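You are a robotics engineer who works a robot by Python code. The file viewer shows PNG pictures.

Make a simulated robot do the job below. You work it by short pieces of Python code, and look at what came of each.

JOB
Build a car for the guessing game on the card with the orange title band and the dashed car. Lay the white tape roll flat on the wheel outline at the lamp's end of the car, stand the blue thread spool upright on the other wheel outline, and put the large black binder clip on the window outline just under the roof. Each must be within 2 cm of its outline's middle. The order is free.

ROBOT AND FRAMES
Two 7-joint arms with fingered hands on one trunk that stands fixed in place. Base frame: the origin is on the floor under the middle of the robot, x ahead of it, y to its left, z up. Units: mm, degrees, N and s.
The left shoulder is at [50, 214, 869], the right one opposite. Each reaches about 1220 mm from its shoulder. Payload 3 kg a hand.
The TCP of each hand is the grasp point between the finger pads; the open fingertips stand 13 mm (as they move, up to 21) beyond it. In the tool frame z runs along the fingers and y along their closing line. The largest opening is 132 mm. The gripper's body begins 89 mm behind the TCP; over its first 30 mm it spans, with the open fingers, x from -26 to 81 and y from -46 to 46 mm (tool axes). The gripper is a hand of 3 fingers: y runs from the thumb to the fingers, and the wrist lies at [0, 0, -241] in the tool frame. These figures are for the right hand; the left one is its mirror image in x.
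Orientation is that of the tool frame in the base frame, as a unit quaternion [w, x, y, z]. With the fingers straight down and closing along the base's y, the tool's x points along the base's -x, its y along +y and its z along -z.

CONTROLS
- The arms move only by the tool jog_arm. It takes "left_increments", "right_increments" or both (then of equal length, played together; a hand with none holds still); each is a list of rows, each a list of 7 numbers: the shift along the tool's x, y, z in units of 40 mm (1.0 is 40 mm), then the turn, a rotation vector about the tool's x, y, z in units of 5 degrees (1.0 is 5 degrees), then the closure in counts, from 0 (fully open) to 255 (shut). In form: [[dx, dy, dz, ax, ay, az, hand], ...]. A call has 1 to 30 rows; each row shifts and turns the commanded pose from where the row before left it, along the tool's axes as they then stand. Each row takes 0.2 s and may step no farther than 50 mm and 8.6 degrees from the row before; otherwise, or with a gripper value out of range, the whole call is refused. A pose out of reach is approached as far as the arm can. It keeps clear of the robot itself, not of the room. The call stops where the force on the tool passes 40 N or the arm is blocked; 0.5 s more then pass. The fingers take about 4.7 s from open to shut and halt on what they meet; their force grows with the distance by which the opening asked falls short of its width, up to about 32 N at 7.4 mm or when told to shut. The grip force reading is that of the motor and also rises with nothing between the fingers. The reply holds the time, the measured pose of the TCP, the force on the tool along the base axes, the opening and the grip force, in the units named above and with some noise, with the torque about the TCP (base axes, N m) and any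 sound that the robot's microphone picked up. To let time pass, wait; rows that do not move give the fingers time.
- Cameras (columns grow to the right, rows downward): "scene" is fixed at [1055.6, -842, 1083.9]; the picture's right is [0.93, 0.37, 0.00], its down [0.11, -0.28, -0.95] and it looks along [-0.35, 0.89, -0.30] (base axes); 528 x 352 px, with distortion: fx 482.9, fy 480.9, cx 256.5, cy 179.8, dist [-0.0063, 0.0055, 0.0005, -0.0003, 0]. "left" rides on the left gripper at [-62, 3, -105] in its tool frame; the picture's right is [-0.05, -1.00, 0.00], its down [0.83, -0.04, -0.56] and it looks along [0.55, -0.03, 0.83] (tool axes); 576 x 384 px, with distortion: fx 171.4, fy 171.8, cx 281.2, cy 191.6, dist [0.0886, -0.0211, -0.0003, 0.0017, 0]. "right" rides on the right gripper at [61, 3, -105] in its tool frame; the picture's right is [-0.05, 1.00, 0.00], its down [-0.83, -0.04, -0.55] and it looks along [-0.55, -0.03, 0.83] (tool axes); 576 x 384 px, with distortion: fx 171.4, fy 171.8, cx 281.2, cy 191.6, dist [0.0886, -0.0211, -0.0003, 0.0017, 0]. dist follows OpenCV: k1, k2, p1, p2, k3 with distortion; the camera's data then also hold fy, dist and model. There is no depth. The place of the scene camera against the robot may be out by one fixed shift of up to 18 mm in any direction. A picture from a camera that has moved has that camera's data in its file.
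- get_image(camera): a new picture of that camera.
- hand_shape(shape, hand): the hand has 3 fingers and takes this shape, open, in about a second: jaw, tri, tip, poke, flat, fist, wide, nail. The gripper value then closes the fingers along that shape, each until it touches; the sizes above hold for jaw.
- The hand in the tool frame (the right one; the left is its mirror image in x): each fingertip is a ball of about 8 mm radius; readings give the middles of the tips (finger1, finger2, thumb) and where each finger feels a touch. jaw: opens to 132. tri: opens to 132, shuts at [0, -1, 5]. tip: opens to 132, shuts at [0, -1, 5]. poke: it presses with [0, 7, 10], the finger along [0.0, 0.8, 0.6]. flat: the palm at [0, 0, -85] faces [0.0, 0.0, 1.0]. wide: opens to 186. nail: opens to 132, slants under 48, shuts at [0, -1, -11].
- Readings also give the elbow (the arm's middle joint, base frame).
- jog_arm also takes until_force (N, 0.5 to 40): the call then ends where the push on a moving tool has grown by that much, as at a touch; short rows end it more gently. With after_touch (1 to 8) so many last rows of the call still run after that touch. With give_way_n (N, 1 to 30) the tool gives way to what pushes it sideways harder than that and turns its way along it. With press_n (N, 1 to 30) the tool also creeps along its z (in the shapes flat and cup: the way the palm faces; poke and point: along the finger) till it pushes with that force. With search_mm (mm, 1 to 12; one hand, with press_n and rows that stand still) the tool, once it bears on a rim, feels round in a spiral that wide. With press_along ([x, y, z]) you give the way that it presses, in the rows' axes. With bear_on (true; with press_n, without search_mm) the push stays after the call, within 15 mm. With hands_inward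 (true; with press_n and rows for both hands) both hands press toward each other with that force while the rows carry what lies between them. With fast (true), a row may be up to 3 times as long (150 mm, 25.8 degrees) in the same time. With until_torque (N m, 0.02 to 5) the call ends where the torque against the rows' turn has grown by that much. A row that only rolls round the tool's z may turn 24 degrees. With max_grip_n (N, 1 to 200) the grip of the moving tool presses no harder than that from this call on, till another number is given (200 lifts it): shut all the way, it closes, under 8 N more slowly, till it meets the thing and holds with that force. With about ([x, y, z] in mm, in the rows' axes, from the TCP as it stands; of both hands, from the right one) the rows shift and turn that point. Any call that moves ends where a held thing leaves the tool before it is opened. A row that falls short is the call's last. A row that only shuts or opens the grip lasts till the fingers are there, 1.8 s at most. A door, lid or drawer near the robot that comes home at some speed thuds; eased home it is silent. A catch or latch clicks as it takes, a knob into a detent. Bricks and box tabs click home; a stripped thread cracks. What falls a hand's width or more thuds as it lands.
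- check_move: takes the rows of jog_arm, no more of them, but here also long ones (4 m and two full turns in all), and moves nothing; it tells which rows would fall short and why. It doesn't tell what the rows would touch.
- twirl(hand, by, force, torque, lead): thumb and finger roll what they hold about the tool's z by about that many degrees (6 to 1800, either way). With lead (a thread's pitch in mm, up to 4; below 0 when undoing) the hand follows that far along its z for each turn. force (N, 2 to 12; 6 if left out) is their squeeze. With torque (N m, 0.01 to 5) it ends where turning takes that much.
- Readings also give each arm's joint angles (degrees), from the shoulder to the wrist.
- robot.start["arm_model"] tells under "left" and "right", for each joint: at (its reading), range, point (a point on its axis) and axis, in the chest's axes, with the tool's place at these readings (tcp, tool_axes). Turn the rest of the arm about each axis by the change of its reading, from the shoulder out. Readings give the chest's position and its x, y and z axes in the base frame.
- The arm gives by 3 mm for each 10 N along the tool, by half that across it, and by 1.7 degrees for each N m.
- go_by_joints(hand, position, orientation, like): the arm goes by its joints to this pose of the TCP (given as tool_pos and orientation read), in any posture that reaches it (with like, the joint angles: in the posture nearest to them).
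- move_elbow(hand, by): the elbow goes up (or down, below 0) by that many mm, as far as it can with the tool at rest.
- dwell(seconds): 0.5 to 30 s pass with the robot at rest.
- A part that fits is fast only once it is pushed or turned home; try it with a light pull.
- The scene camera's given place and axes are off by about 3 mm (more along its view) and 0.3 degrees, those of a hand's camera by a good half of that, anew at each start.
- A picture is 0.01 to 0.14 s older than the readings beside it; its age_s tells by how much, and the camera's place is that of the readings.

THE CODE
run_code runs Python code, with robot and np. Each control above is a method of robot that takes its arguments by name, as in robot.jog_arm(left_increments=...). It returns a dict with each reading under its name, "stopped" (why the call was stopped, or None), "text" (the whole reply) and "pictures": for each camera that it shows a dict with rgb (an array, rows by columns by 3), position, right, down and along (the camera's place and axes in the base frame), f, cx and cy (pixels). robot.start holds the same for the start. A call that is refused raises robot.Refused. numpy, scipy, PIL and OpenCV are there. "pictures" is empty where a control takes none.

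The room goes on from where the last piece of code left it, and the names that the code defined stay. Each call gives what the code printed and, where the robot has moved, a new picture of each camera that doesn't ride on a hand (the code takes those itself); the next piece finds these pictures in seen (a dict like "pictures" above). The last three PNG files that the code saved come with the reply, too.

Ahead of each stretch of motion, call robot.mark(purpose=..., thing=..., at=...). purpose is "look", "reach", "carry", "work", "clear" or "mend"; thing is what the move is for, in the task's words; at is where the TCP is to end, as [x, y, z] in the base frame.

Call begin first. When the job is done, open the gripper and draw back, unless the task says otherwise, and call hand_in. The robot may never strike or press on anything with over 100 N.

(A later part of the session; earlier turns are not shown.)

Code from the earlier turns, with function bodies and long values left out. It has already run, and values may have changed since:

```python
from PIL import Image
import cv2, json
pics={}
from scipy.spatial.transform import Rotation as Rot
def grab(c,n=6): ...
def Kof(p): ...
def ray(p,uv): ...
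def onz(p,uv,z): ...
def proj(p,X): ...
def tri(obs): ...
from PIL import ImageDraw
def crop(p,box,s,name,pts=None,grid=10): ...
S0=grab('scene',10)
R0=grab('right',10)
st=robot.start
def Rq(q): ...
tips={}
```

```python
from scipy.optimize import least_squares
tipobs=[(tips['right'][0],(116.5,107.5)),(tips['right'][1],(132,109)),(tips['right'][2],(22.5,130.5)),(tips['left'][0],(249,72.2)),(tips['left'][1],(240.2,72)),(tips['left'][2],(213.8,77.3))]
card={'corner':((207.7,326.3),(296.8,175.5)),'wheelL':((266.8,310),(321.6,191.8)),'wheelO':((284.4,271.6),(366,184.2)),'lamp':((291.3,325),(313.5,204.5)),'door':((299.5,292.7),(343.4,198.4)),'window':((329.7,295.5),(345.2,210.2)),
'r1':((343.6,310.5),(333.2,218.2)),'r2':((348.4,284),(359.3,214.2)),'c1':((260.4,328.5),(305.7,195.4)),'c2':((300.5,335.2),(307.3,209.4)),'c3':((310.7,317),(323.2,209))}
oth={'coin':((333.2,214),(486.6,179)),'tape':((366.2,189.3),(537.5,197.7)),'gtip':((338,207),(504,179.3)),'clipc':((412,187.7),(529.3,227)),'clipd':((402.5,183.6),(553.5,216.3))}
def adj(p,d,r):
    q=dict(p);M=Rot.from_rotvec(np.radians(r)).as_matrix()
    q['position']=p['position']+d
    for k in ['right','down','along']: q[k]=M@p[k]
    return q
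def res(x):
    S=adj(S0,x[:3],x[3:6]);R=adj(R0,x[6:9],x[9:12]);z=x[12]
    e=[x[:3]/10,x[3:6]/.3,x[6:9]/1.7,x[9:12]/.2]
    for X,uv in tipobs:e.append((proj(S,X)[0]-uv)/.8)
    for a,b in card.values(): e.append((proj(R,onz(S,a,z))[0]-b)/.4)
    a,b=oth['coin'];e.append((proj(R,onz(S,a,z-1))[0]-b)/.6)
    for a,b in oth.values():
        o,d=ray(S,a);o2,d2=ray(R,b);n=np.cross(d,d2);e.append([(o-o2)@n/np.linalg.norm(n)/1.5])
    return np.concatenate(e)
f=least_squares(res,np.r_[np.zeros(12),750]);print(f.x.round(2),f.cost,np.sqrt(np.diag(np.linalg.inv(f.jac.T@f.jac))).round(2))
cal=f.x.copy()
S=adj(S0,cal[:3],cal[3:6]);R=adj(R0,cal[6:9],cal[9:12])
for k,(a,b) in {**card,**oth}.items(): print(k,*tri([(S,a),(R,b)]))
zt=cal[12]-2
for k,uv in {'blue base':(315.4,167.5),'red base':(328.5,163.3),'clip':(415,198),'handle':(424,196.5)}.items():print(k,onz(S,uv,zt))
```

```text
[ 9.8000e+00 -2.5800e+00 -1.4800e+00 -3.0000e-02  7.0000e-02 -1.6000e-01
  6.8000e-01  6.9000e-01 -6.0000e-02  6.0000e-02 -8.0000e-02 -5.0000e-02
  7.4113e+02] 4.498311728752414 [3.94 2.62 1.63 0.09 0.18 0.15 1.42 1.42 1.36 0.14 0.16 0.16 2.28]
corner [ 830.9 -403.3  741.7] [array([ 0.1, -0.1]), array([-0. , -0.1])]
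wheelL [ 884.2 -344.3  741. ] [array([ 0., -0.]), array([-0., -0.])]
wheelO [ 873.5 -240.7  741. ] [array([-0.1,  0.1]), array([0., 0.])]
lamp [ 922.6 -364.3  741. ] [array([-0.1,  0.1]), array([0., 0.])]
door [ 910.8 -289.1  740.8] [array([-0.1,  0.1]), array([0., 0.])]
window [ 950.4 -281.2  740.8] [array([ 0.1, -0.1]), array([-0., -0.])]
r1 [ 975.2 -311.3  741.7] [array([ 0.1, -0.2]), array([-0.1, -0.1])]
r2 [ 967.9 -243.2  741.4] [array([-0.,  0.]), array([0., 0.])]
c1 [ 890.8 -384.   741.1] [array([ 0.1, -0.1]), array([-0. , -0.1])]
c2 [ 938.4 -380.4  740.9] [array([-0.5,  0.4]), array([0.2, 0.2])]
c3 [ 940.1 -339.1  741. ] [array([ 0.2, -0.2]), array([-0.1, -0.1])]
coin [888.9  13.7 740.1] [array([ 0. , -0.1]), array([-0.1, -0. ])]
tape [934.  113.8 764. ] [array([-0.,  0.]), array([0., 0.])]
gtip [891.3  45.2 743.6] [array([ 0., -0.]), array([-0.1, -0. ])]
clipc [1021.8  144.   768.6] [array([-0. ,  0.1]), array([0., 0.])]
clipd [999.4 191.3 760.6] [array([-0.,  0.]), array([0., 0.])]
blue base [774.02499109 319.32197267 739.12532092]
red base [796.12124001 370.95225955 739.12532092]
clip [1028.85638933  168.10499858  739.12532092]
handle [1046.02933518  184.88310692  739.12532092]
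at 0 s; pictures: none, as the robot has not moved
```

```python
cur=dict(robot.start)
def pose(h): return np.array(cur[h+'_tool_pos'],float),Rq(cur[h+'_orientation'])
DOWN=np.diag([-1.,1,-1])
def ori(yaw,tilt=0,az=None):
    # yaw: turn of the straight-down tool about base z; then fingers lean by tilt toward azimuth az
    if az is None: az=yaw
    a=np.radians(az);ax=np.array([np.sin(a),-np.cos(a),0])
    return Rot.from_rotvec(ax*np.radians(tilt)).as_matrix()@Rot.from_euler('z',yaw,degrees=True).as_matrix()@DOWN
def row(p0,R0_,p1,R1,g):
    return list(R0_.T@(np.array(p1)-p0)/40)+list(np.degrees(Rot.from_matrix(R0_.T@R1).as_rotvec())/5)+[g]
def chk(h,poses):
    p,Rm=pose(h);rows=[]
    for p1,R1 in poses:
        rows.append([float(v) for v in row(p,Rm,p1,R1,0)]);p,Rm=np.array(p1,float),R1
    return robot.check_move(**{h+'_increments':rows})
print(ori(0,30))
r=chk('left',[((934,114,755),ori(0))]);print(r)
for h,P,az in [('left',(934,114,755),-6),('left',(1005,165,755),-3),('right',(950,-281,755),-4),('left',(884,-344,755),-34)]:
  for t in [0,15,30,45,60]:
    print(h,P,t,chk(h,[(P,ori(az,t))])['text'])
```

```text
[[-0.8660254  0.         0.5      ]
 [ 0.         1.         0.       ]
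 [-0.5        0.        -0.8660254]]
{'stopped': None, 'text': 'left hand would fall short: row 1 (row 1: joint 6 at its end (1 is at the shoulder); short by 100.0 mm and 1.0 degrees; no clear posture reaches the last pose from here; it does with the tool turned by [21.0, -21.0, 0.0] degrees about the base axes)\nleft fingertips at the last pose, as now bent (base frame): [[945.0, 188.0, 750.0], [921.0, 188.0, 750.0], [933.0, 39.0, 751.0]]', 'left hand would fall short': 'row 1 (row 1: joint 6 at its end (1 is at the shoulder); short by 100.0 mm and 1.0 degrees; no clear posture reaches the last pose from here; it does with the tool turned by [21.0, -21.0, 0.0] degrees about the base axes)', 'left fingertips at the last pose, as now bent (base frame)': [[945.0, 188.0, 750.0], [921.0, 188.0, 750.0], [933.0, 39.0, 751.0]], 'pictures': {}}
left (934, 114, 755) 0 left hand would fall short: row 1 (row 1: joint 6 at its end (1 is at the shoulder); short by 100.0 mm and 1.0 degrees; no clear posture reaches the last pose from here; it does with the tool turned by [19.0, -23.0, 0.0] degrees about the base axes)
left fingertips at the last pose, as now bent (base frame): [[953.0, 186.0, 750.0], [929.0, 189.0, 750.0], [925.0, 39.0, 751.0]]
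left (934, 114, 755) 15 every row is in reach
left fingertips at the last pose, as now bent (base frame): [[954.0, 186.0, 753.0], [931.0, 189.0, 747.0], [926.0, 39.0, 751.0]]
left (934, 114, 755) 30 every row is in reach
left fingertips at the last pose, as now bent (base frame): [[954.0, 186.0, 757.0], [933.0, 188.0, 745.0], [927.0, 39.0, 751.0]]
left (934, 114, 755) 45 every row is in reach
left fingertips at the last pose, as now bent (base frame): [[953.0, 186.0, 760.0], [936.0, 188.0, 743.0], [928.0, 39.0, 752.0]]
left (934, 114, 755) 60 every row is in reach
left fingertips at the last pose, as now bent (base frame): [[951.0, 186.0, 763.0], [939.0, 188.0, 742.0], [929.0, 39.0, 753.0]]
left (1005, 165, 755) 0 left hand would fall short: row 1 (row 1: the arm can't take that pose from this posture; short by 179.0 mm and 0.0 degrees; no clear posture reaches the last pose from here; it does with the tool turned by [-2.0, -30.0, 0.0] degrees about the base axes)
left fingertips at the last pose, as now bent (base frame): [[1020.0, 238.0, 750.0], [996.0, 239.0, 750.0], [1000.0, 90.0, 751.0]]
left (1005, 165, 755) 15 left hand would fall short: row 1 (row 1: the arm can't take that pose from this posture; short by 103.0 mm and 3.0 degrees; no clear posture reaches the last pose from here; it does with the tool turned by [-1.0, -15.0, 0.0] degrees about the base axes)
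left fingertips at the last pose, as now bent (base frame): [[1021.0, 238.0, 753.0], [998.0, 239.0, 747.0], [1001.0, 90.0, 751.0]]
left (1005, 165, 755) 30 every row is in reach
left fingertips at the last pose, as now bent (base frame): [[1021.0, 238.0, 757.0], [1000.0, 239.0, 745.0], [1002.0, 90.0, 751.0]]
left (1005, 165, 755) 45 every row is in reach
left fingertips at the last pose, as now bent (base frame): [[1020.0, 238.0, 760.0], [1003.0, 239.0, 743.0], [1003.0, 90.0, 752.0]]
left (1005, 165, 755) 60 every row is in reach
left fingertips at the last pose, as now bent (base frame): [[1018.0, 238.0, 763.0], [1006.0, 239.0, 742.0], [1004.0, 90.0, 753.0]]
right (950, -281, 755) 0 right hand would fall short: row 1 (row 1: joint 6 at its end (1 is at the shoulder); short by 167.0 mm and 0.0 degrees; no clear posture reaches the last pose from here; it does with the tool turned by [20.0, -23.0, 0.0] degrees about the base axes)
right fingertips at the last pose, as now bent (base frame): [[943.0, -206.0, 750.0], [967.0, -208.0, 750.0], [945.0, -355.0, 751.0]]
right (950, -281, 755) 15 right hand would fall short: row 1 (row 1: the arm can't take that pose from this posture; short by 35.0 mm and 1.0 degrees; no clear posture reaches the last pose from here; it does with the tool turned by [9.0, -11.0, 3.0] degrees about the base axes)
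right fingertips at the last pose, as now bent (base frame): [[945.0, -206.0, 747.0], [968.0, -208.0, 753.0], [946.0, -356.0, 751.0]]
right (950, -281, 755) 30 every row is in reach
right fingertips at the last pose, as now bent (base frame): [[948.0, -206.0, 744.0], [968.0, -208.0, 756.0], [947.0, -356.0, 751.0]]
right (950, -281, 755) 45 every row is in reach
right fingertips at the last pose, as now bent (base frame): [[951.0, -206.0, 743.0], [967.0, -208.0, 760.0], [948.0, -356.0, 752.0]]
right (950, -281, 755) 60 every row is in reach
right fingertips at the last pose, as now bent (base frame): [[954.0, -207.0, 742.0], [966.0, -208.0, 763.0], [949.0, -356.0, 753.0]]
left (884, -344, 755) 0 left hand would fall short: row 1 (row 1: joint 6 at its end (1 is at the shoulder); short by 254.0 mm and 13.0 degrees; no clear posture reaches the last pose from here)
left fingertips at the last pose, as now bent (base frame): [[934.0, -289.0, 750.0], [914.0, -276.0, 750.0], [841.0, -406.0, 751.0]]
left (884, -344, 755) 15 left hand would fall short: row 1 (row 1: the arm can't take that pose from this posture; short by 176.0 mm and 10.0 degrees; no clear posture reaches the last pose from here; it does with the tool turned by [-17.0, -25.0, 0.0] degrees about the base axes)
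left fingertips at the last pose, as now bent (base frame): [[935.0, -290.0, 753.0], [916.0, -277.0, 747.0], [841.0, -407.0, 751.0]]
left (884, -344, 755) 30 left hand would fall short: row 1 (row 1: the arm can't take that pose from this posture; short by 74.0 mm and 5.0 degrees; no clear posture reaches the last pose from here; it does with the tool turned by [-8.0, -12.0, 0.0] degrees about the base axes)
left fingertips at the last pose, as now bent (base frame): [[935.0, -290.0, 757.0], [918.0, -278.0, 745.0], [842.0, -407.0, 751.0]]
left (884, -344, 755) 45 every row is in reach
left fingertips at the last pose, as now bent (base frame): [[934.0, -290.0, 760.0], [920.0, -280.0, 743.0], [843.0, -408.0, 752.0]]
left (884, -344, 755) 60 every row is in reach
left fingertips at the last pose, as now bent (base frame): [[933.0, -289.0, 763.0], [923.0, -282.0, 742.0], [844.0, -408.0, 753.0]]
at 0 s; pictures: scene
```

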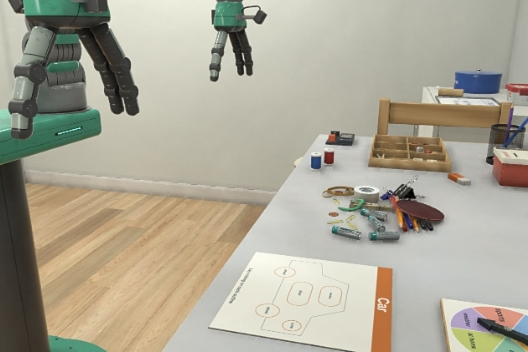

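```python
SH={'left':np.array([50,214]),'right':np.array([50,-214])}
PT={'tape':(934,114,755),'clip':(1005,165,755),'spool':(774,319,762),'wheelL':(884,-344,757),'wheelO':(873,-241,764),'window':(950,-281,757)}
for h in SH:
    for k,P in PT.items():
        d=np.array(P[:2])-SH[h];az=np.degrees(np.arctan2(d[1],d[0]))
        out=[]
        for dz in [0,80]:
            for t in range(0,80,3):
                if chk(h,[(np.array(P)+[0,0,dz],ori(az,t))])['text'].startswith('every'):break
            out.append(t)
        print(h,k,round(np.linalg.norm(d)),round(az),out)
```

```text
left tape 890 -6 [15, 18]
left clip 956 -3 [30, 33]
left spool 732 8 [0, 0]
left wheelL 1003 -34 [42, 42]
left wheelO 940 -29 [27, 27]
left window 1027 -29 [51, 48]
right tape 943 20 [27, 30]
right clip 1027 22 [51, 48]
right spool 899 36 [75, 78]
right wheelL 844 -9 [9, 9]
right wheelO 823 -2 [3, 6]
right window 902 -4 [18, 21]
at 0 s; pictures: scene
```

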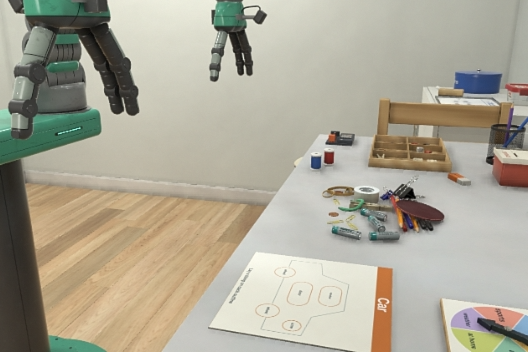

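```python
def ortho(p,z,xr,yr,s,name=None,pts=None,grid=20):
    # top view: x up, y to the left
    xs=np.arange(xr[1],xr[0],-1/s);ys=np.arange(yr[1],yr[0],-1/s)
    Y,X=np.meshgrid(ys,xs)
    Pn=np.stack([X,Y,np.full_like(X,z)],-1)-p['position']
    a=Pn@p['right']/(Pn@p['along']);b=Pn@p['down']/(Pn@p['along']);k1,k2,p1,p2,k3=p['dist'];r2=a*a+b*b
    g=1+k1*r2+k2*r2*r2
    u=(a*g+2*p1*a*b+p2*(r2+2*a*a))*p['f']+p['cx'];v=(b*g+p1*(r2+2*b*b)+2*p2*a*b)*p['fy']+p['cy']
    u[r2>4.5]=-10
    im=Image.fromarray(cv2.remap(p['rgb'],u.astype(np.float32),v.astype(np.float32),cv2.INTER_CUBIC))
    d=ImageDraw.Draw(im)
    for x in range(int(xr[0])//grid*grid,int(xr[1]),grid):
        V=(xr[1]-x)*s;d.text((10,V-5),str(x),fill='red')
        for y in range(int(yr[0])//grid*grid,int(yr[1]),grid):
            U=(yr[1]-y)*s;d.line([U-2,V,U+2,V],fill='red');d.line([U,V-2,U,V+2],fill='red');d.text((U-8,2),str(y),fill='red')
    if pts is not None:
        for q in pts:
            U=(yr[1]-q[1])*s;V=(xr[1]-q[0])*s;d.ellipse([U-1.5,V-1.5,U+1.5,V+1.5],fill='magenta')
    if name: im.save(name)
    return im
ortho(S,745,(850,1080),(-20,260),4,'a.png');ortho(R,745,(850,1080),(-20,260),4,'b.png')
for k,(a,b) in {'pin end':((350,203.5),(508.5,187)),'pin spring':((379,206.5),(497,207)),'green end':((350,200),(525,183.6)),'green top':((362,201),(509,196.5)),'handle':((416,176),(551,234)),'eraser pencil':((396.5,197),(521,215))}.items(): print(k,*tri([(S,a),(R,b)]))
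for uv in [(353.5,189.3),(379,189.7),(366,185.3),(366,193.4)]: print(onz(S,uv,764))
```

```text
pin end [911.3  61.5 747.4] [array([-0.2,  0.2]), array([0.3, 0.2])]
pin spring [967.7  66.  748. ] [array([ 0.1, -0.2]), array([-0.2, -0.1])]
green end [906.3  92.  745. ] [array([ 0.2, -0.3]), array([-0.3, -0.2])]
green top [933.6  68.3 753.5] [array([-0.1,  0.2]), array([0.1, 0.1])]
handle [1026.6  171.6  787.8] [array([ 0.3, -0.6]), array([-0.7, -0.5])]
eraser pencil [994.8 126.4 751.9] [array([ 0.3, -0.5]), array([-0.6, -0.4])]
[909.63002872 104.83248694 764.        ]
[958.95097265 121.07567655 764.        ]
[929.37446038 140.793949   764.        ]
[937.78605914  88.03581908 764.        ]
at 0 s; pictures: a.png, b.png
```

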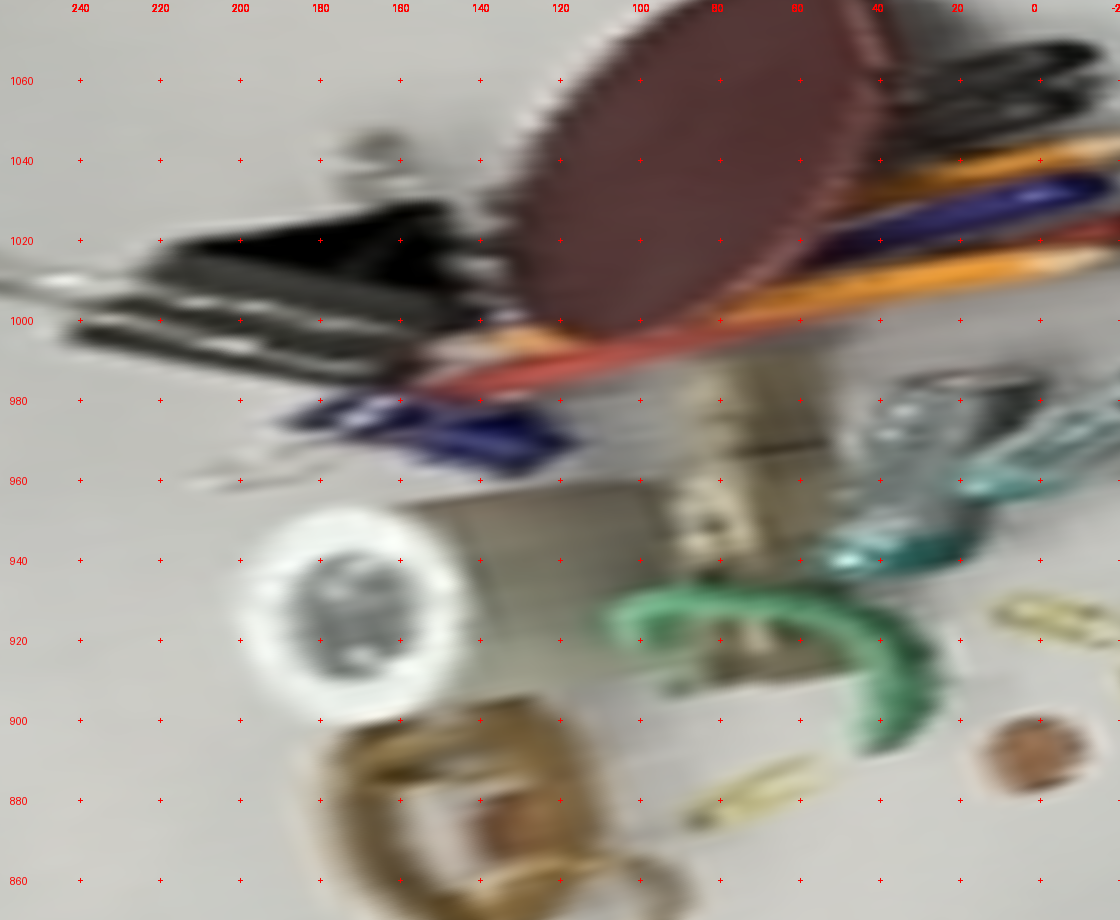

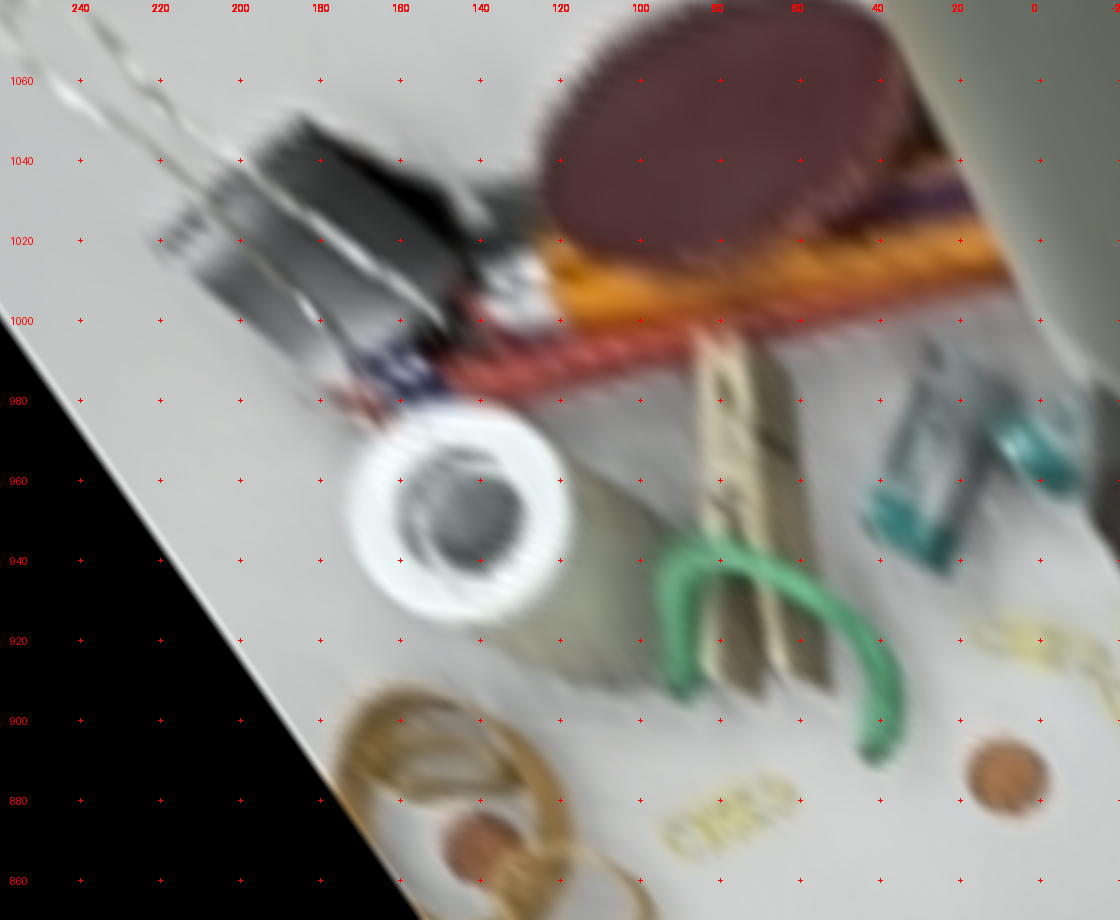

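```python
from scipy.spatial.transform import Slerp
from scipy.interpolate import PchipInterpolator, CubicSpline
grip={'left':0.,'right':0.}
def cnt(w): return float(np.clip((132-w)/132*255,0,255))
def upd(r,show=True,h=None):
    cur.update({k:v for k,v in r.items() if k not in('pictures','text')})
    if show:
        o={'left':'right_','right':'left_'}.get(h,'zzz')
        print('\n'.join(l for l in r['text'].split('\n') if not l.startswith(o) and not l.startswith('chest')),'| stopped:',r['stopped'])
    return r
def plan(h,wps,g=None,step=40,astep=6,n=None,gspan=(0,1)):
    p,Rm=pose(h);P=[p]+[np.array(w[0],float) for w in wps];Rs=[Rm]+[w[1] for w in wps]
    L=[0]
    for i in range(1,len(P)):
        L.append(L[-1]+max(np.linalg.norm(P[i]-P[i-1])/step,np.degrees(Rot.from_matrix(Rs[i-1].T@Rs[i]).magnitude())/astep,1e-3))
    fp=PchipInterpolator(L,np.array(P));fr=Slerp(L,Rot.from_matrix(np.array(Rs)))
    if n is None: n=int(np.ceil(L[-1]))+2
    w=np.array([min(1,(i+.8)/2.5,(n-1-i+.8)/2.5) for i in range(n)]);s=np.minimum(np.cumsum(w)/w.sum()*L[-1],L[-1])
    rows=[];g0=grip[h];g=g0 if g is None else g
    for i,t in enumerate(s):
        p1=fp(t);R1=fr(t).as_matrix();u=np.clip(((i+1)/n-gspan[0])/(gspan[1]-gspan[0]),0,1)
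        rows.append([float(v) for v in row(p,Rm,p1,R1,round(g0+(g-g0)*u))]);p,Rm=p1,R1
    return rows
def run(h,rows,check=True,**kw):
    if check:
        c=robot.check_move(**{h+'_increments':rows})['text']
        if not c.startswith('every'): print('NOT RUN',c);return None
    r=robot.jog_arm(**{h+'_increments':rows},**kw);grip[h]=rows[-1][6]
    return upd(r,h=h)
Rc=ori(15,38);Pc=np.array([1005,165,757.]);pre=Pc-Rc[:,2]*90
robot.mark(purpose='reach',thing='large black binder clip',at=[float(v) for v in Pc])
r=upd(robot.hand_shape(shape='tip',hand='left'),h='left')
rows=plan('left',[(pre,Rc)],cnt(85));print(pre,len(rows),robot.check_move(left_increments=rows)['text'])
```

```text
time_s: 0.9
left_tool_pos: [608.8, 166.2, 985.9]
left_orientation: [0.0, 0.027, 1.0, 0.0]
left_contact_force: [-1.0, 0.8, 0.4]
left_moment: [0.0, 0.01, 0.01]
left_gripper_width: 131.9
left_gripper_force: 0.0
left_shape: tip
left_fingertips: [[-11.3, 74.7, 5.2], [11.7, 74.2, 4.6], [0.5, -74.9, 4.1]]
left_joint angles: [-5.7, 8.9, 0.8, 20.2, -1.5, 24.2, 92.3]
left_elbow: [388.7, 187.2, 1388.4] | stopped: None
[951.47850127 150.65895764 827.92096782] 12 every row is in reach
left fingertips at the last pose, as now bent (base frame): [[944.0, 225.0, 832.0], [925.0, 220.0, 817.0], [972.0, 79.0, 825.0]]
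at 1 s; pictures: scene
```

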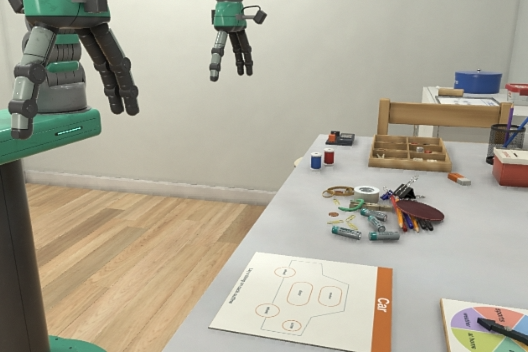

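```python
r=run('left',rows)
L1=grab('left',8)
crop(L1,(0,0,576,384),3,'a.png',grid=50)
ortho(L1,750,(850,1080),(0,260),5,'b.png')
```

```text
time_s: 3.7
left_tool_pos: [950.8, 150.8, 827.1]
left_orientation: [0.319, -0.125, 0.938, 0.043]
left_contact_force: [0.3, -0.4, 0.4]
left_moment: [0.0, -0.02, 0.01]
left_gripper_width: 82.3
left_gripper_force: 0.2
left_shape: tip
left_fingertips: [[-12.1, 49.8, 5.4], [12.1, 50.0, 5.0], [0.1, -50.6, 3.9]]
left_joint angles: [9.0, 23.0, -13.3, 9.5, -16.7, 13.4, 133.8]
left_elbow: [560.9, 147.1, 1151.0]
left joints allow a turn about the tool's z of: [300.0, -40.0] | stopped: None
at 4 s; pictures: scene, a.png, b.png
```

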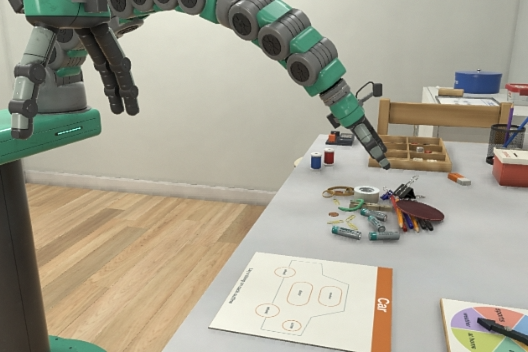

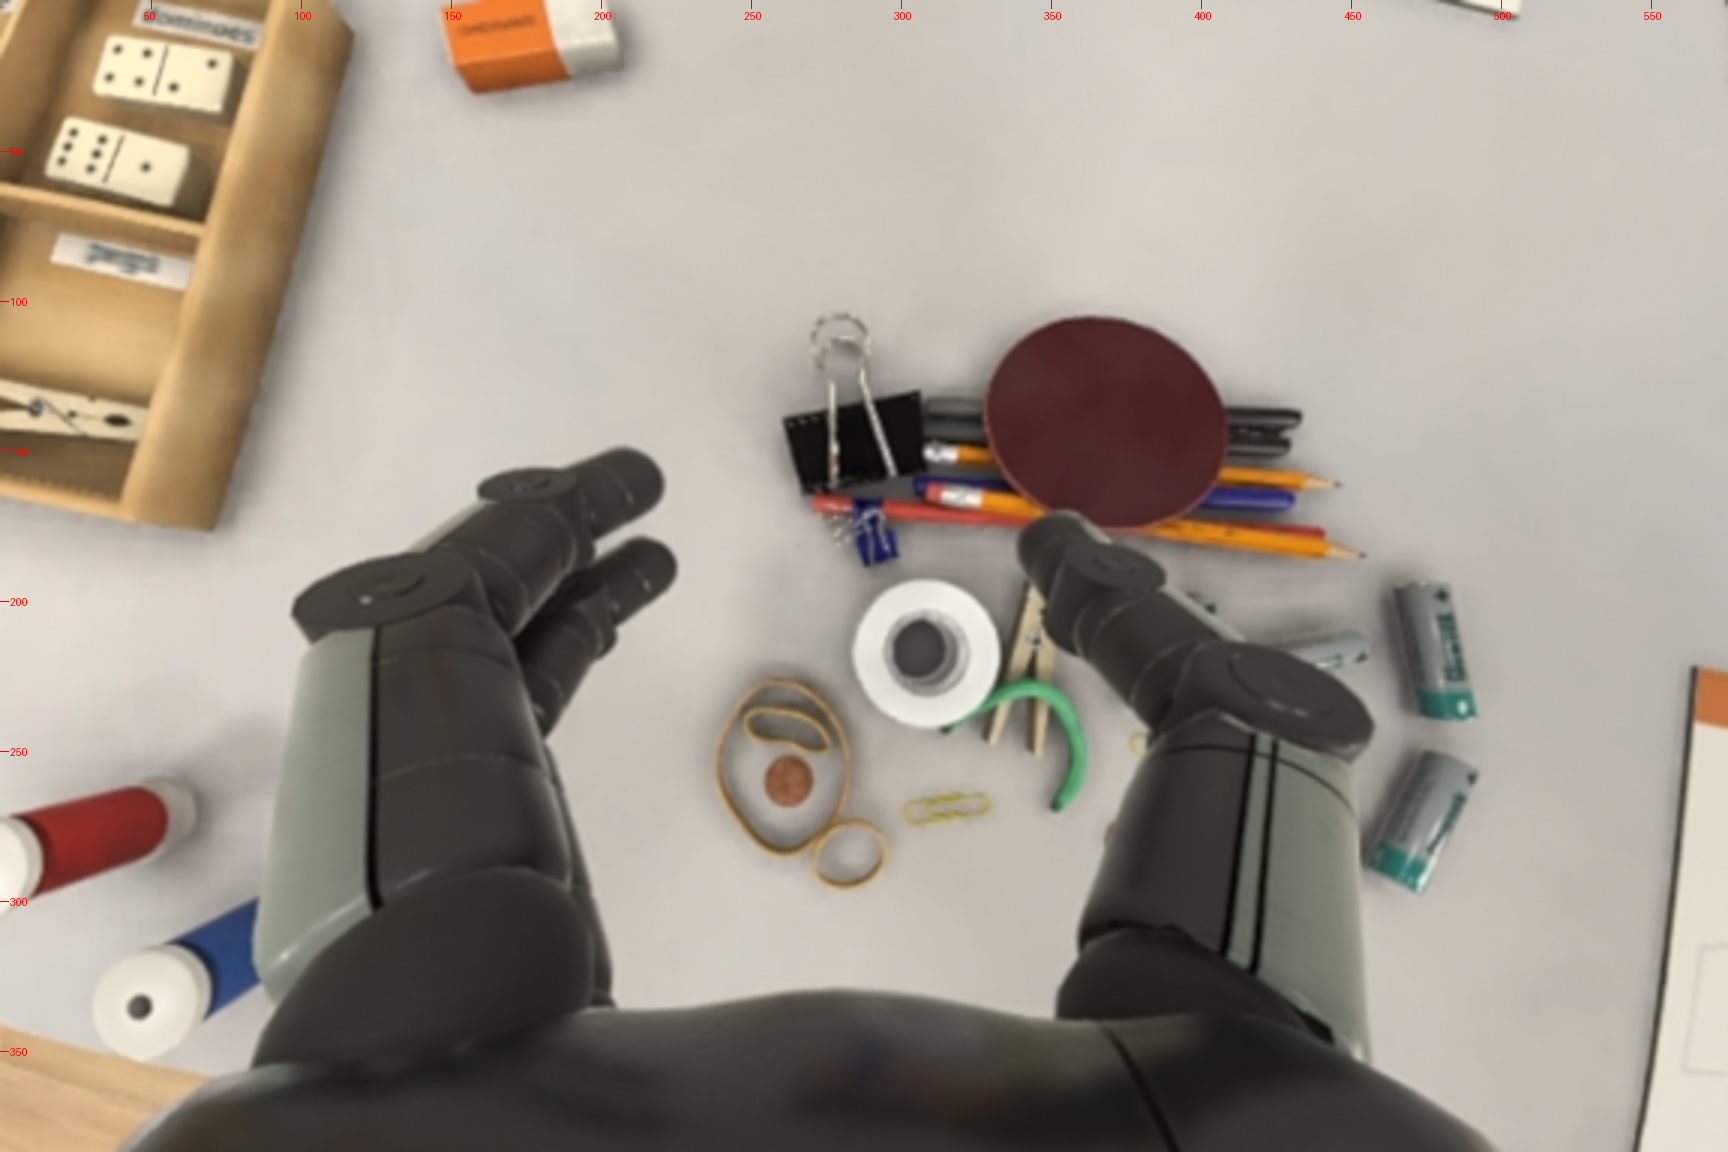

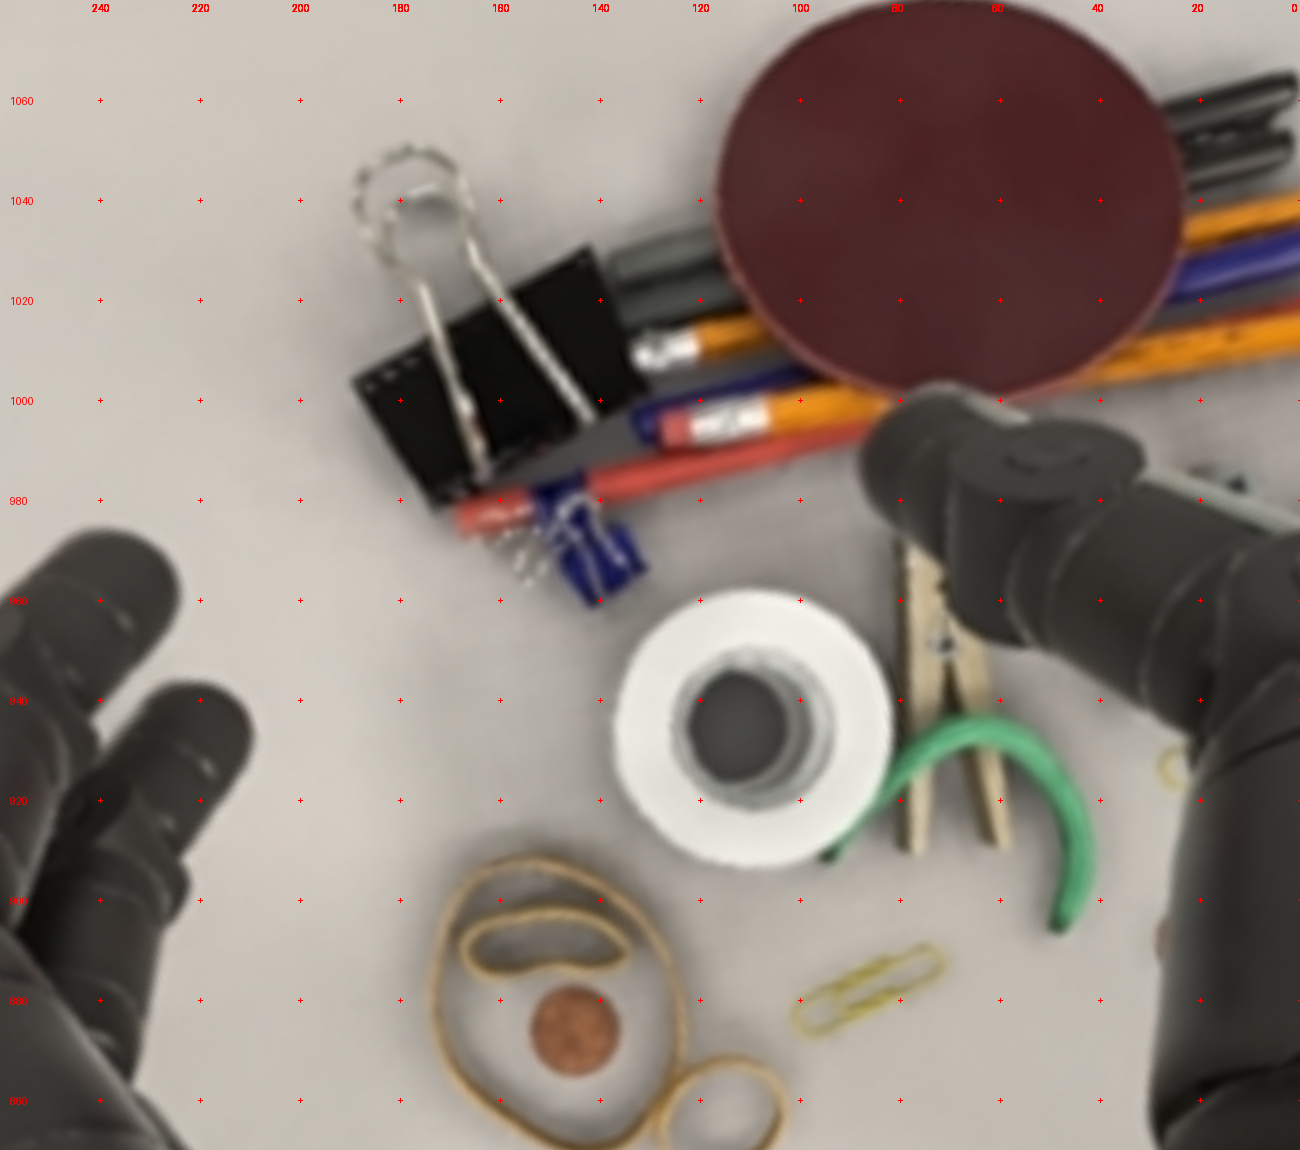

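```python
def gam(p,g=0.6):
    q=dict(p);q['rgb']=(255*(p['rgb']/255.)**g).astype(np.uint8);return q
crop(gam(L1),(250,95,350,195),12,'a.png',grid=5)
crop(gam(S),(375,168,450,225),18,'b.png',grid=5)
crop(gam(R),(495,195,565,245),18,'c.png',grid=5)
```

```text
at 4 s; pictures: a.png, b.png, c.png
```

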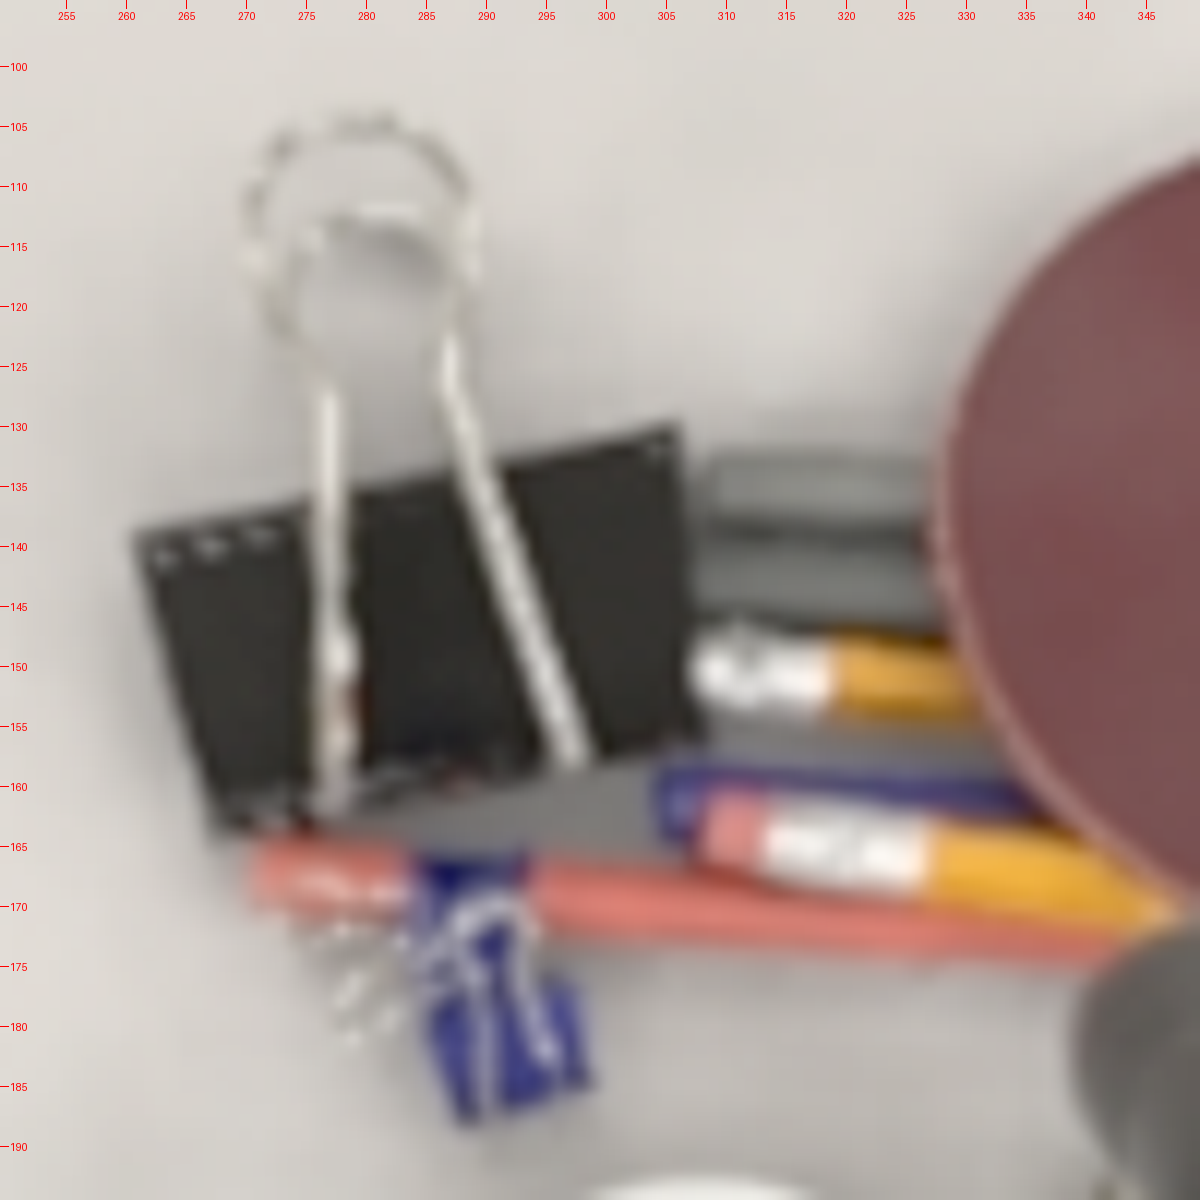

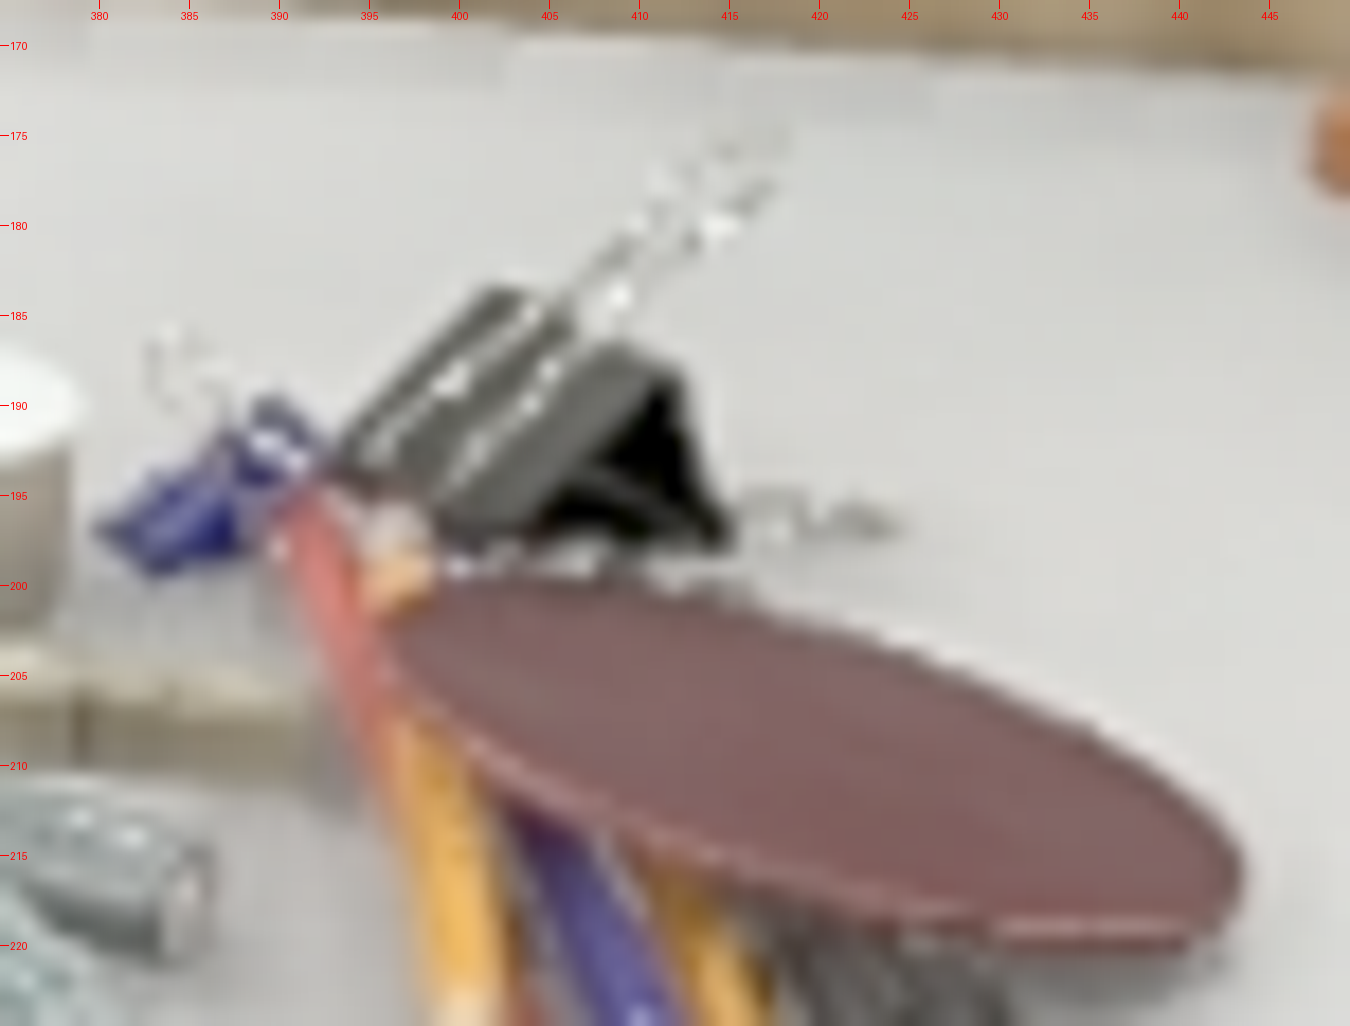

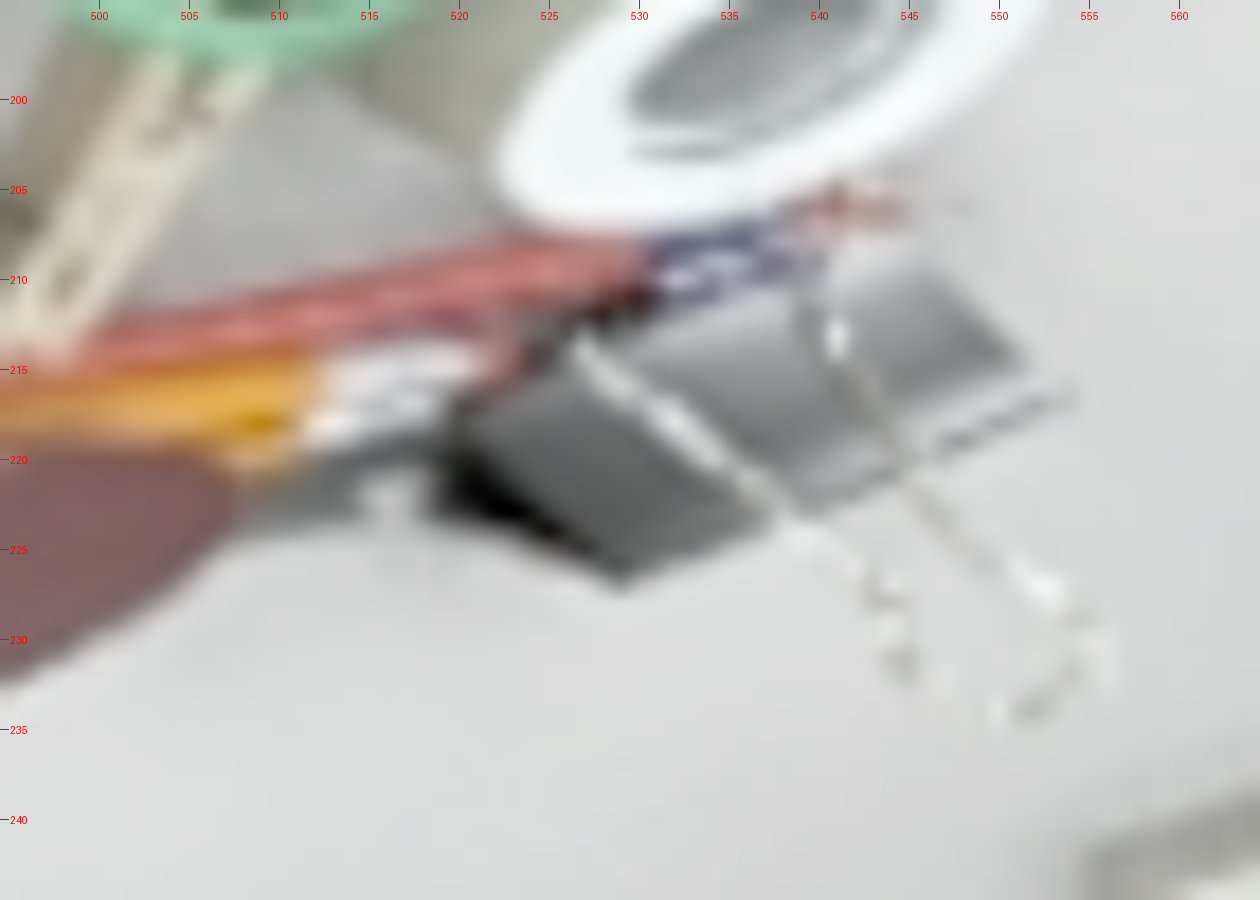

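```python
feat={
'coin':{'S':(333.2,214),'R':(486.6,179)},
'coin2':{'R':(561.5,165.2),'L':(262.5,259.8)},
'tape':{'S':(366.2,189.3),'R':(537.5,197.7),'L':(308.5,217.3)},
'gtip':{'S':(338,207),'R':(504,179.3),'L':(351.7,269)},
'spineN':{'S':(412.2,187.9),'R':(529,227.2),'L':(306,129.7)},
'spineF':{'S':(402,183.3),'R':(554,216.4),'L':(260.5,138.7)},
'mouthN':{'R':(519,216.8),'L':(308.5,156.5)},
'mouthF':{'S':(391.5,193.8),'L':(267,164.5)},
'hup':{'S':(417.5,175),'R':(551,234.4),'L':(279,104.7)},
'hlow':{'S':(423,195.7),'L':(280,112.3)},
'penciltip':{'S':(401,228),'L':(455,184.7)},
'penciltip2':{'S':(418,232),'L':(447,161)},
'eraser':{'S':(396,196),'R':(523,214),'L':(310,163.5)},
'ferrule2':{'R':(516,222),'L':(313,150.5)},
'redend':{'R':(544,206),'L':(271,167)},
'blue':{'S':(315.8,153),'L':(46.2,335.2)},
'cardNL':{'S':(392.2,268),'L':(565,222.3)},
'bclip':{'S':(389.8,189.7),'L':(288,166.5)},
'gtop':{'S':(362,200.5),'R':(510,196.5),'L':(340,230)},
}
base={'S':S0,'R':R0,'L':L1}
def cams(x): return {'S':adj(S0,x[:3],x[3:6]),'R':adj(R0,x[6:9],x[9:12]),'L':adj(L1,x[13:16],x[16:19])}
def tri0(obs):
    A=np.zeros((3,3));b=np.zeros(3)
    for p,uv in obs:
        o,d=ray(p,uv);M=np.eye(3)-np.outer(d,d);A+=M;b+=M@o
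    return np.linalg.solve(A,b)
def res2(x):
    C=cams(x);e=[res(x[:13])[:-5],x[13:16]/1.7,x[16:19]/.2]
    for k,o in feat.items():
        ob=[(C[c],uv) for c,uv in o.items()];X=tri0(ob)
        for p,uv in ob:e.append((proj(p,X)[0]-uv)/.6)
        if k=='cardNL':e.append([(X[2]-x[12])/1.])
        if k=='coin2':e.append([(X[2]-x[12]+1)/1.])
    return np.concatenate(e)
f=least_squares(res2,np.r_[cal,np.zeros(6)],loss='soft_l1');np.set_printoptions(suppress=True);print(f.x.round(2),f.cost)
cal2=f.x;C=cams(cal2);S,R,L=C['S'],C['R'],C['L']
F={}
for k,o in feat.items():
    X,e=tri([(C[c],uv) for c,uv in o.items()]);F[k]=X;print(k,X,np.array(e).tolist())
for k,(a,b) in card.items(): F[k]=tri([(S,a),(R,b)])[0];print(k,F[k])
```

```text
[ 10.    -2.98  -1.47  -0.05   0.09  -0.17   1.08   0.91  -0.18  -0.02
  -0.07  -0.04 740.97  -0.35   0.09   0.65  -0.06  -0.02   0.04] 27.88823424020068
coin [889.1  13.2 739.7] [[-0.0, 0.0], [0.0, 0.0]]
coin2 [870.1 144.7 740. ] [[-0.2, 0.0], [-0.1, 0.1]]
tape [934.  112.1 764. ] [[-0.3, 0.1], [-0.1, 0.3], [-0.2, -0.1]]
gtip [891.9  44.1 743.4] [[0.1, 0.1], [-0.2, 0.3], [-0.4, 0.8]]
spineN [1022.5  143.   768. ] [[-0.0, 0.1], [0.1, 0.1], [-0.1, 0.1]]
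spineF [998.9 188.  761.8] [[0.0, -0.0], [-0.4, 0.4], [-0.7, 1.0]]
mouthN [1002.8  129.4  749.3] [[0.2, -0.4], [0.6, -0.6]]
mouthF [979.9 174.7 739.8] [[-0.1, 0.0], [0.0, -0.2]]
hup [1029.3  175.3  787. ] [[0.1, 0.2], [0.6, -0.2], [0.7, -0.6]]
hlow [1044.6  178.7  742.5] [[0.2, -0.1], [-0.0, 0.4]]
penciltip [1019.   -35.9  750.4] [[0.2, -0.0], [-0.1, 0.3]]
penciltip2 [1046.7  -26.9  743.5] [[-0.0, -0.0], [0.0, -0.1]]
eraser [992.8 126.9 752.7] [[-0.3, -0.2], [-0.8, 0.4], [-0.8, 0.3]]
ferrule2 [1012.6  125.8  753.3] [[0.8, -1.4], [2.3, -2.6]]
redend [976.2 168.6 747.3] [[-0.3, 0.2], [-0.3, 0.3]]
blue [779.7 295.8 783.5] [[-0.0, -0.0], [0.1, -0.1]]
cardNL [1019.2 -173.3  741. ] [[-0.3, 0.0], [0.1, -0.4]]
bclip [979.6 149.1 757.5] [[0.8, -0.1], [-0.2, 1.4]]
gtop [932.8  71.1 752.8] [[-0.3, 0.3], [1.0, -0.3], [1.1, -1.2]]
corner [ 831.  -403.6  741.6]
wheelL [ 884.3 -344.6  740.9]
wheelO [ 873.7 -241.   740.8]
lamp [ 922.8 -364.6  740.8]
door [ 910.9 -289.5  740.6]
window [ 950.5 -281.5  740.6]
r1 [ 975.4 -311.6  741.5]
r2 [ 968.  -243.5  741.1]
c1 [ 890.9 -384.3  741. ]
c2 [ 938.5 -380.8  740.8]
c3 [ 940.2 -339.4  740.9]
at 4 s; pictures: none, as the robot has not moved
```

```python
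def unit(v): v=np.array(v,float);return v/np.linalg.norm(v)
def rolled(Rm,deg):
    # roll about the horizontal forward axis; positive raises the tool's +y side
    fwd=unit(np.cross(Rm[:,1],[0,0,1]));return Rot.from_rotvec(fwd*np.radians(deg)).as_matrix()@Rm
cw=unit(2*(F['spineF']-F['spineN'])+(F['mouthF']-F['mouthN']))
cs=(F['spineF']-F['mouthF'])+(F['spineN']-F['mouthN']);print(np.linalg.norm(cs)/2);cs=unit(cs-cw*(cs@cw));cn=np.cross(cs,cw)
cc=np.mean([F[k] for k in['spineF','spineN','mouthF','mouthN']],0);Cf=np.stack([cs,cw,cn],1)
print(cc,Cf.round(3))
Rg=rolled(ori(25.5,40),-2)
tp=np.array([[-12,33.5,5.2],[12,33.5,5],[0,-34.5,4]])
Pg=cc+cs*5.5-cn*2.2-Rg[:,2]*4.5
T=Pg+tp@Rg.T;print(Pg,'\n',T.round(1),'\n',((T-cc)@Cf).round(1))
print(chk('left',[(Pg-Rg[:,2]*30,Rg),(Pg,Rg),(Pg+[0,0,50],Rg)])['text'])
for az in [-29,-22,-15]:
  for t in range(40,62,2):
    Rp=rolled(ori(az,t),5.5);a=np.radians(az);Pp=np.array([950.5-8*np.cos(a),-281.5-8*np.sin(a),760])
    tx=chk('left',[(Pg,Rg),(Pg+[-10,0,60],Rg),(Pp+[-10,5,50],Rp),(Pp,Rp)])['text']
    if tx.startswith('every'):print(az,t);break
  else: print(tx)
```

```text
31.13595188845207
[1001.025  158.775  754.725] [[ 0.623 -0.455 -0.636]
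 [ 0.429  0.879 -0.209]
 [ 0.654 -0.142  0.743]]
[1003.18870114  160.45661551  760.13335519] 
 [[1000.   196.2  762.7]
 [ 983.6  187.7  747.4]
 [1020.4  130.3  758.3]] 
 [[ 20.6  32.2  -1.3]
 [ -3.2  34.4  -0.4]
 [  2.2 -34.3  -3.7]]
every row is in reach
left fingertips at the last pose, as now bent (base frame): [[993.0, 211.0, 814.0], [977.0, 202.0, 798.0], [1027.0, 115.0, 810.0]]
-29 46
-22 48
-15 52
at 4 s; pictures: scene
```

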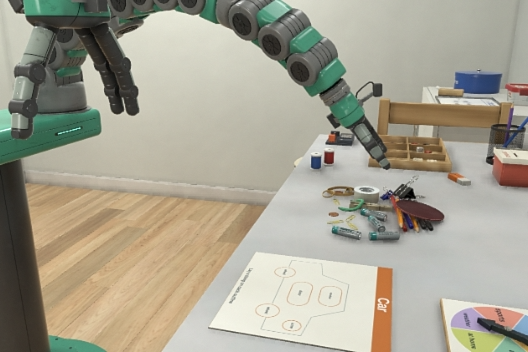

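```python
Rg=rolled(ori(22,41),-2)
Pg=cc+cs*7.5-cn*2.7-Rg[:,2]*4.5
T=Pg+tp@Rg.T;print(Pg,'\n',T.round(1),'\n',((T-cc)@Cf).round(1))
robot.mark(purpose='reach',thing='large black binder clip',at=[float(v) for v in Pg])
r=run('left',plan('left',[(Pg-Rg[:,2]*30,Rg)],132,step=25))
L2=grab('left',8);S2=adj(grab('scene',8),cal2[:3],cal2[3:6])
def tipsw(h): p,Rm=pose(h);return p+np.array(cur[h+'_fingertips'])@Rm.T
ks=['spineF','spineN','mouthF','mouthN','hup','hlow']
crop(gam(L2),(200,80,400,260),7,'a.png',np.r_[proj(L2,[F[k] for k in ks]),proj(L2,tipsw('left'))])
crop(gam(S2),(345,140,450,225),13,'b.png',proj(S2,tipsw('left')))
print(tipsw('left'))
```

```text
[1004.63381041  161.55933434  761.01915968] 
 [[1003.6  197.4  763.8]
 [ 986.9  190.1  748.2]
 [1020.   130.5  759.2]] 
 [[ 24.1  31.5  -3. ]
 [  0.3  34.9  -2.4]
 [  2.6 -34.2  -2.8]]
time_s: 5.2
left_tool_pos: [986.8, 154.1, 782.1]
left_orientation: [0.351, -0.182, 0.917, 0.051]
left_contact_force: [0.4, -0.2, -0.3]
left_moment: [-0.03, 0.02, 0.01]
left_gripper_width: 59.9
left_gripper_force: 0.1
left_shape: tip
left_fingertips: [[-11.7, 38.1, 5.3], [11.9, 38.3, 4.9], [0.0, -38.5, 4.0]]
left_joint angles: [9.0, 27.1, -13.4, 5.8, -29.8, 14.9, 147.2]
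left_elbow: [580.1, 144.4, 1084.2]
left joints allow a turn about the tool's z of: [320.0, -20.0] | stopped: None
[[ 984.0713477   194.13742902  784.57966404]
 [ 967.52720703  187.20082995  769.23903162]
 [1003.5329906   119.23668979  780.42470107]]
at 5 s; pictures: scene, a.png, b.png
```

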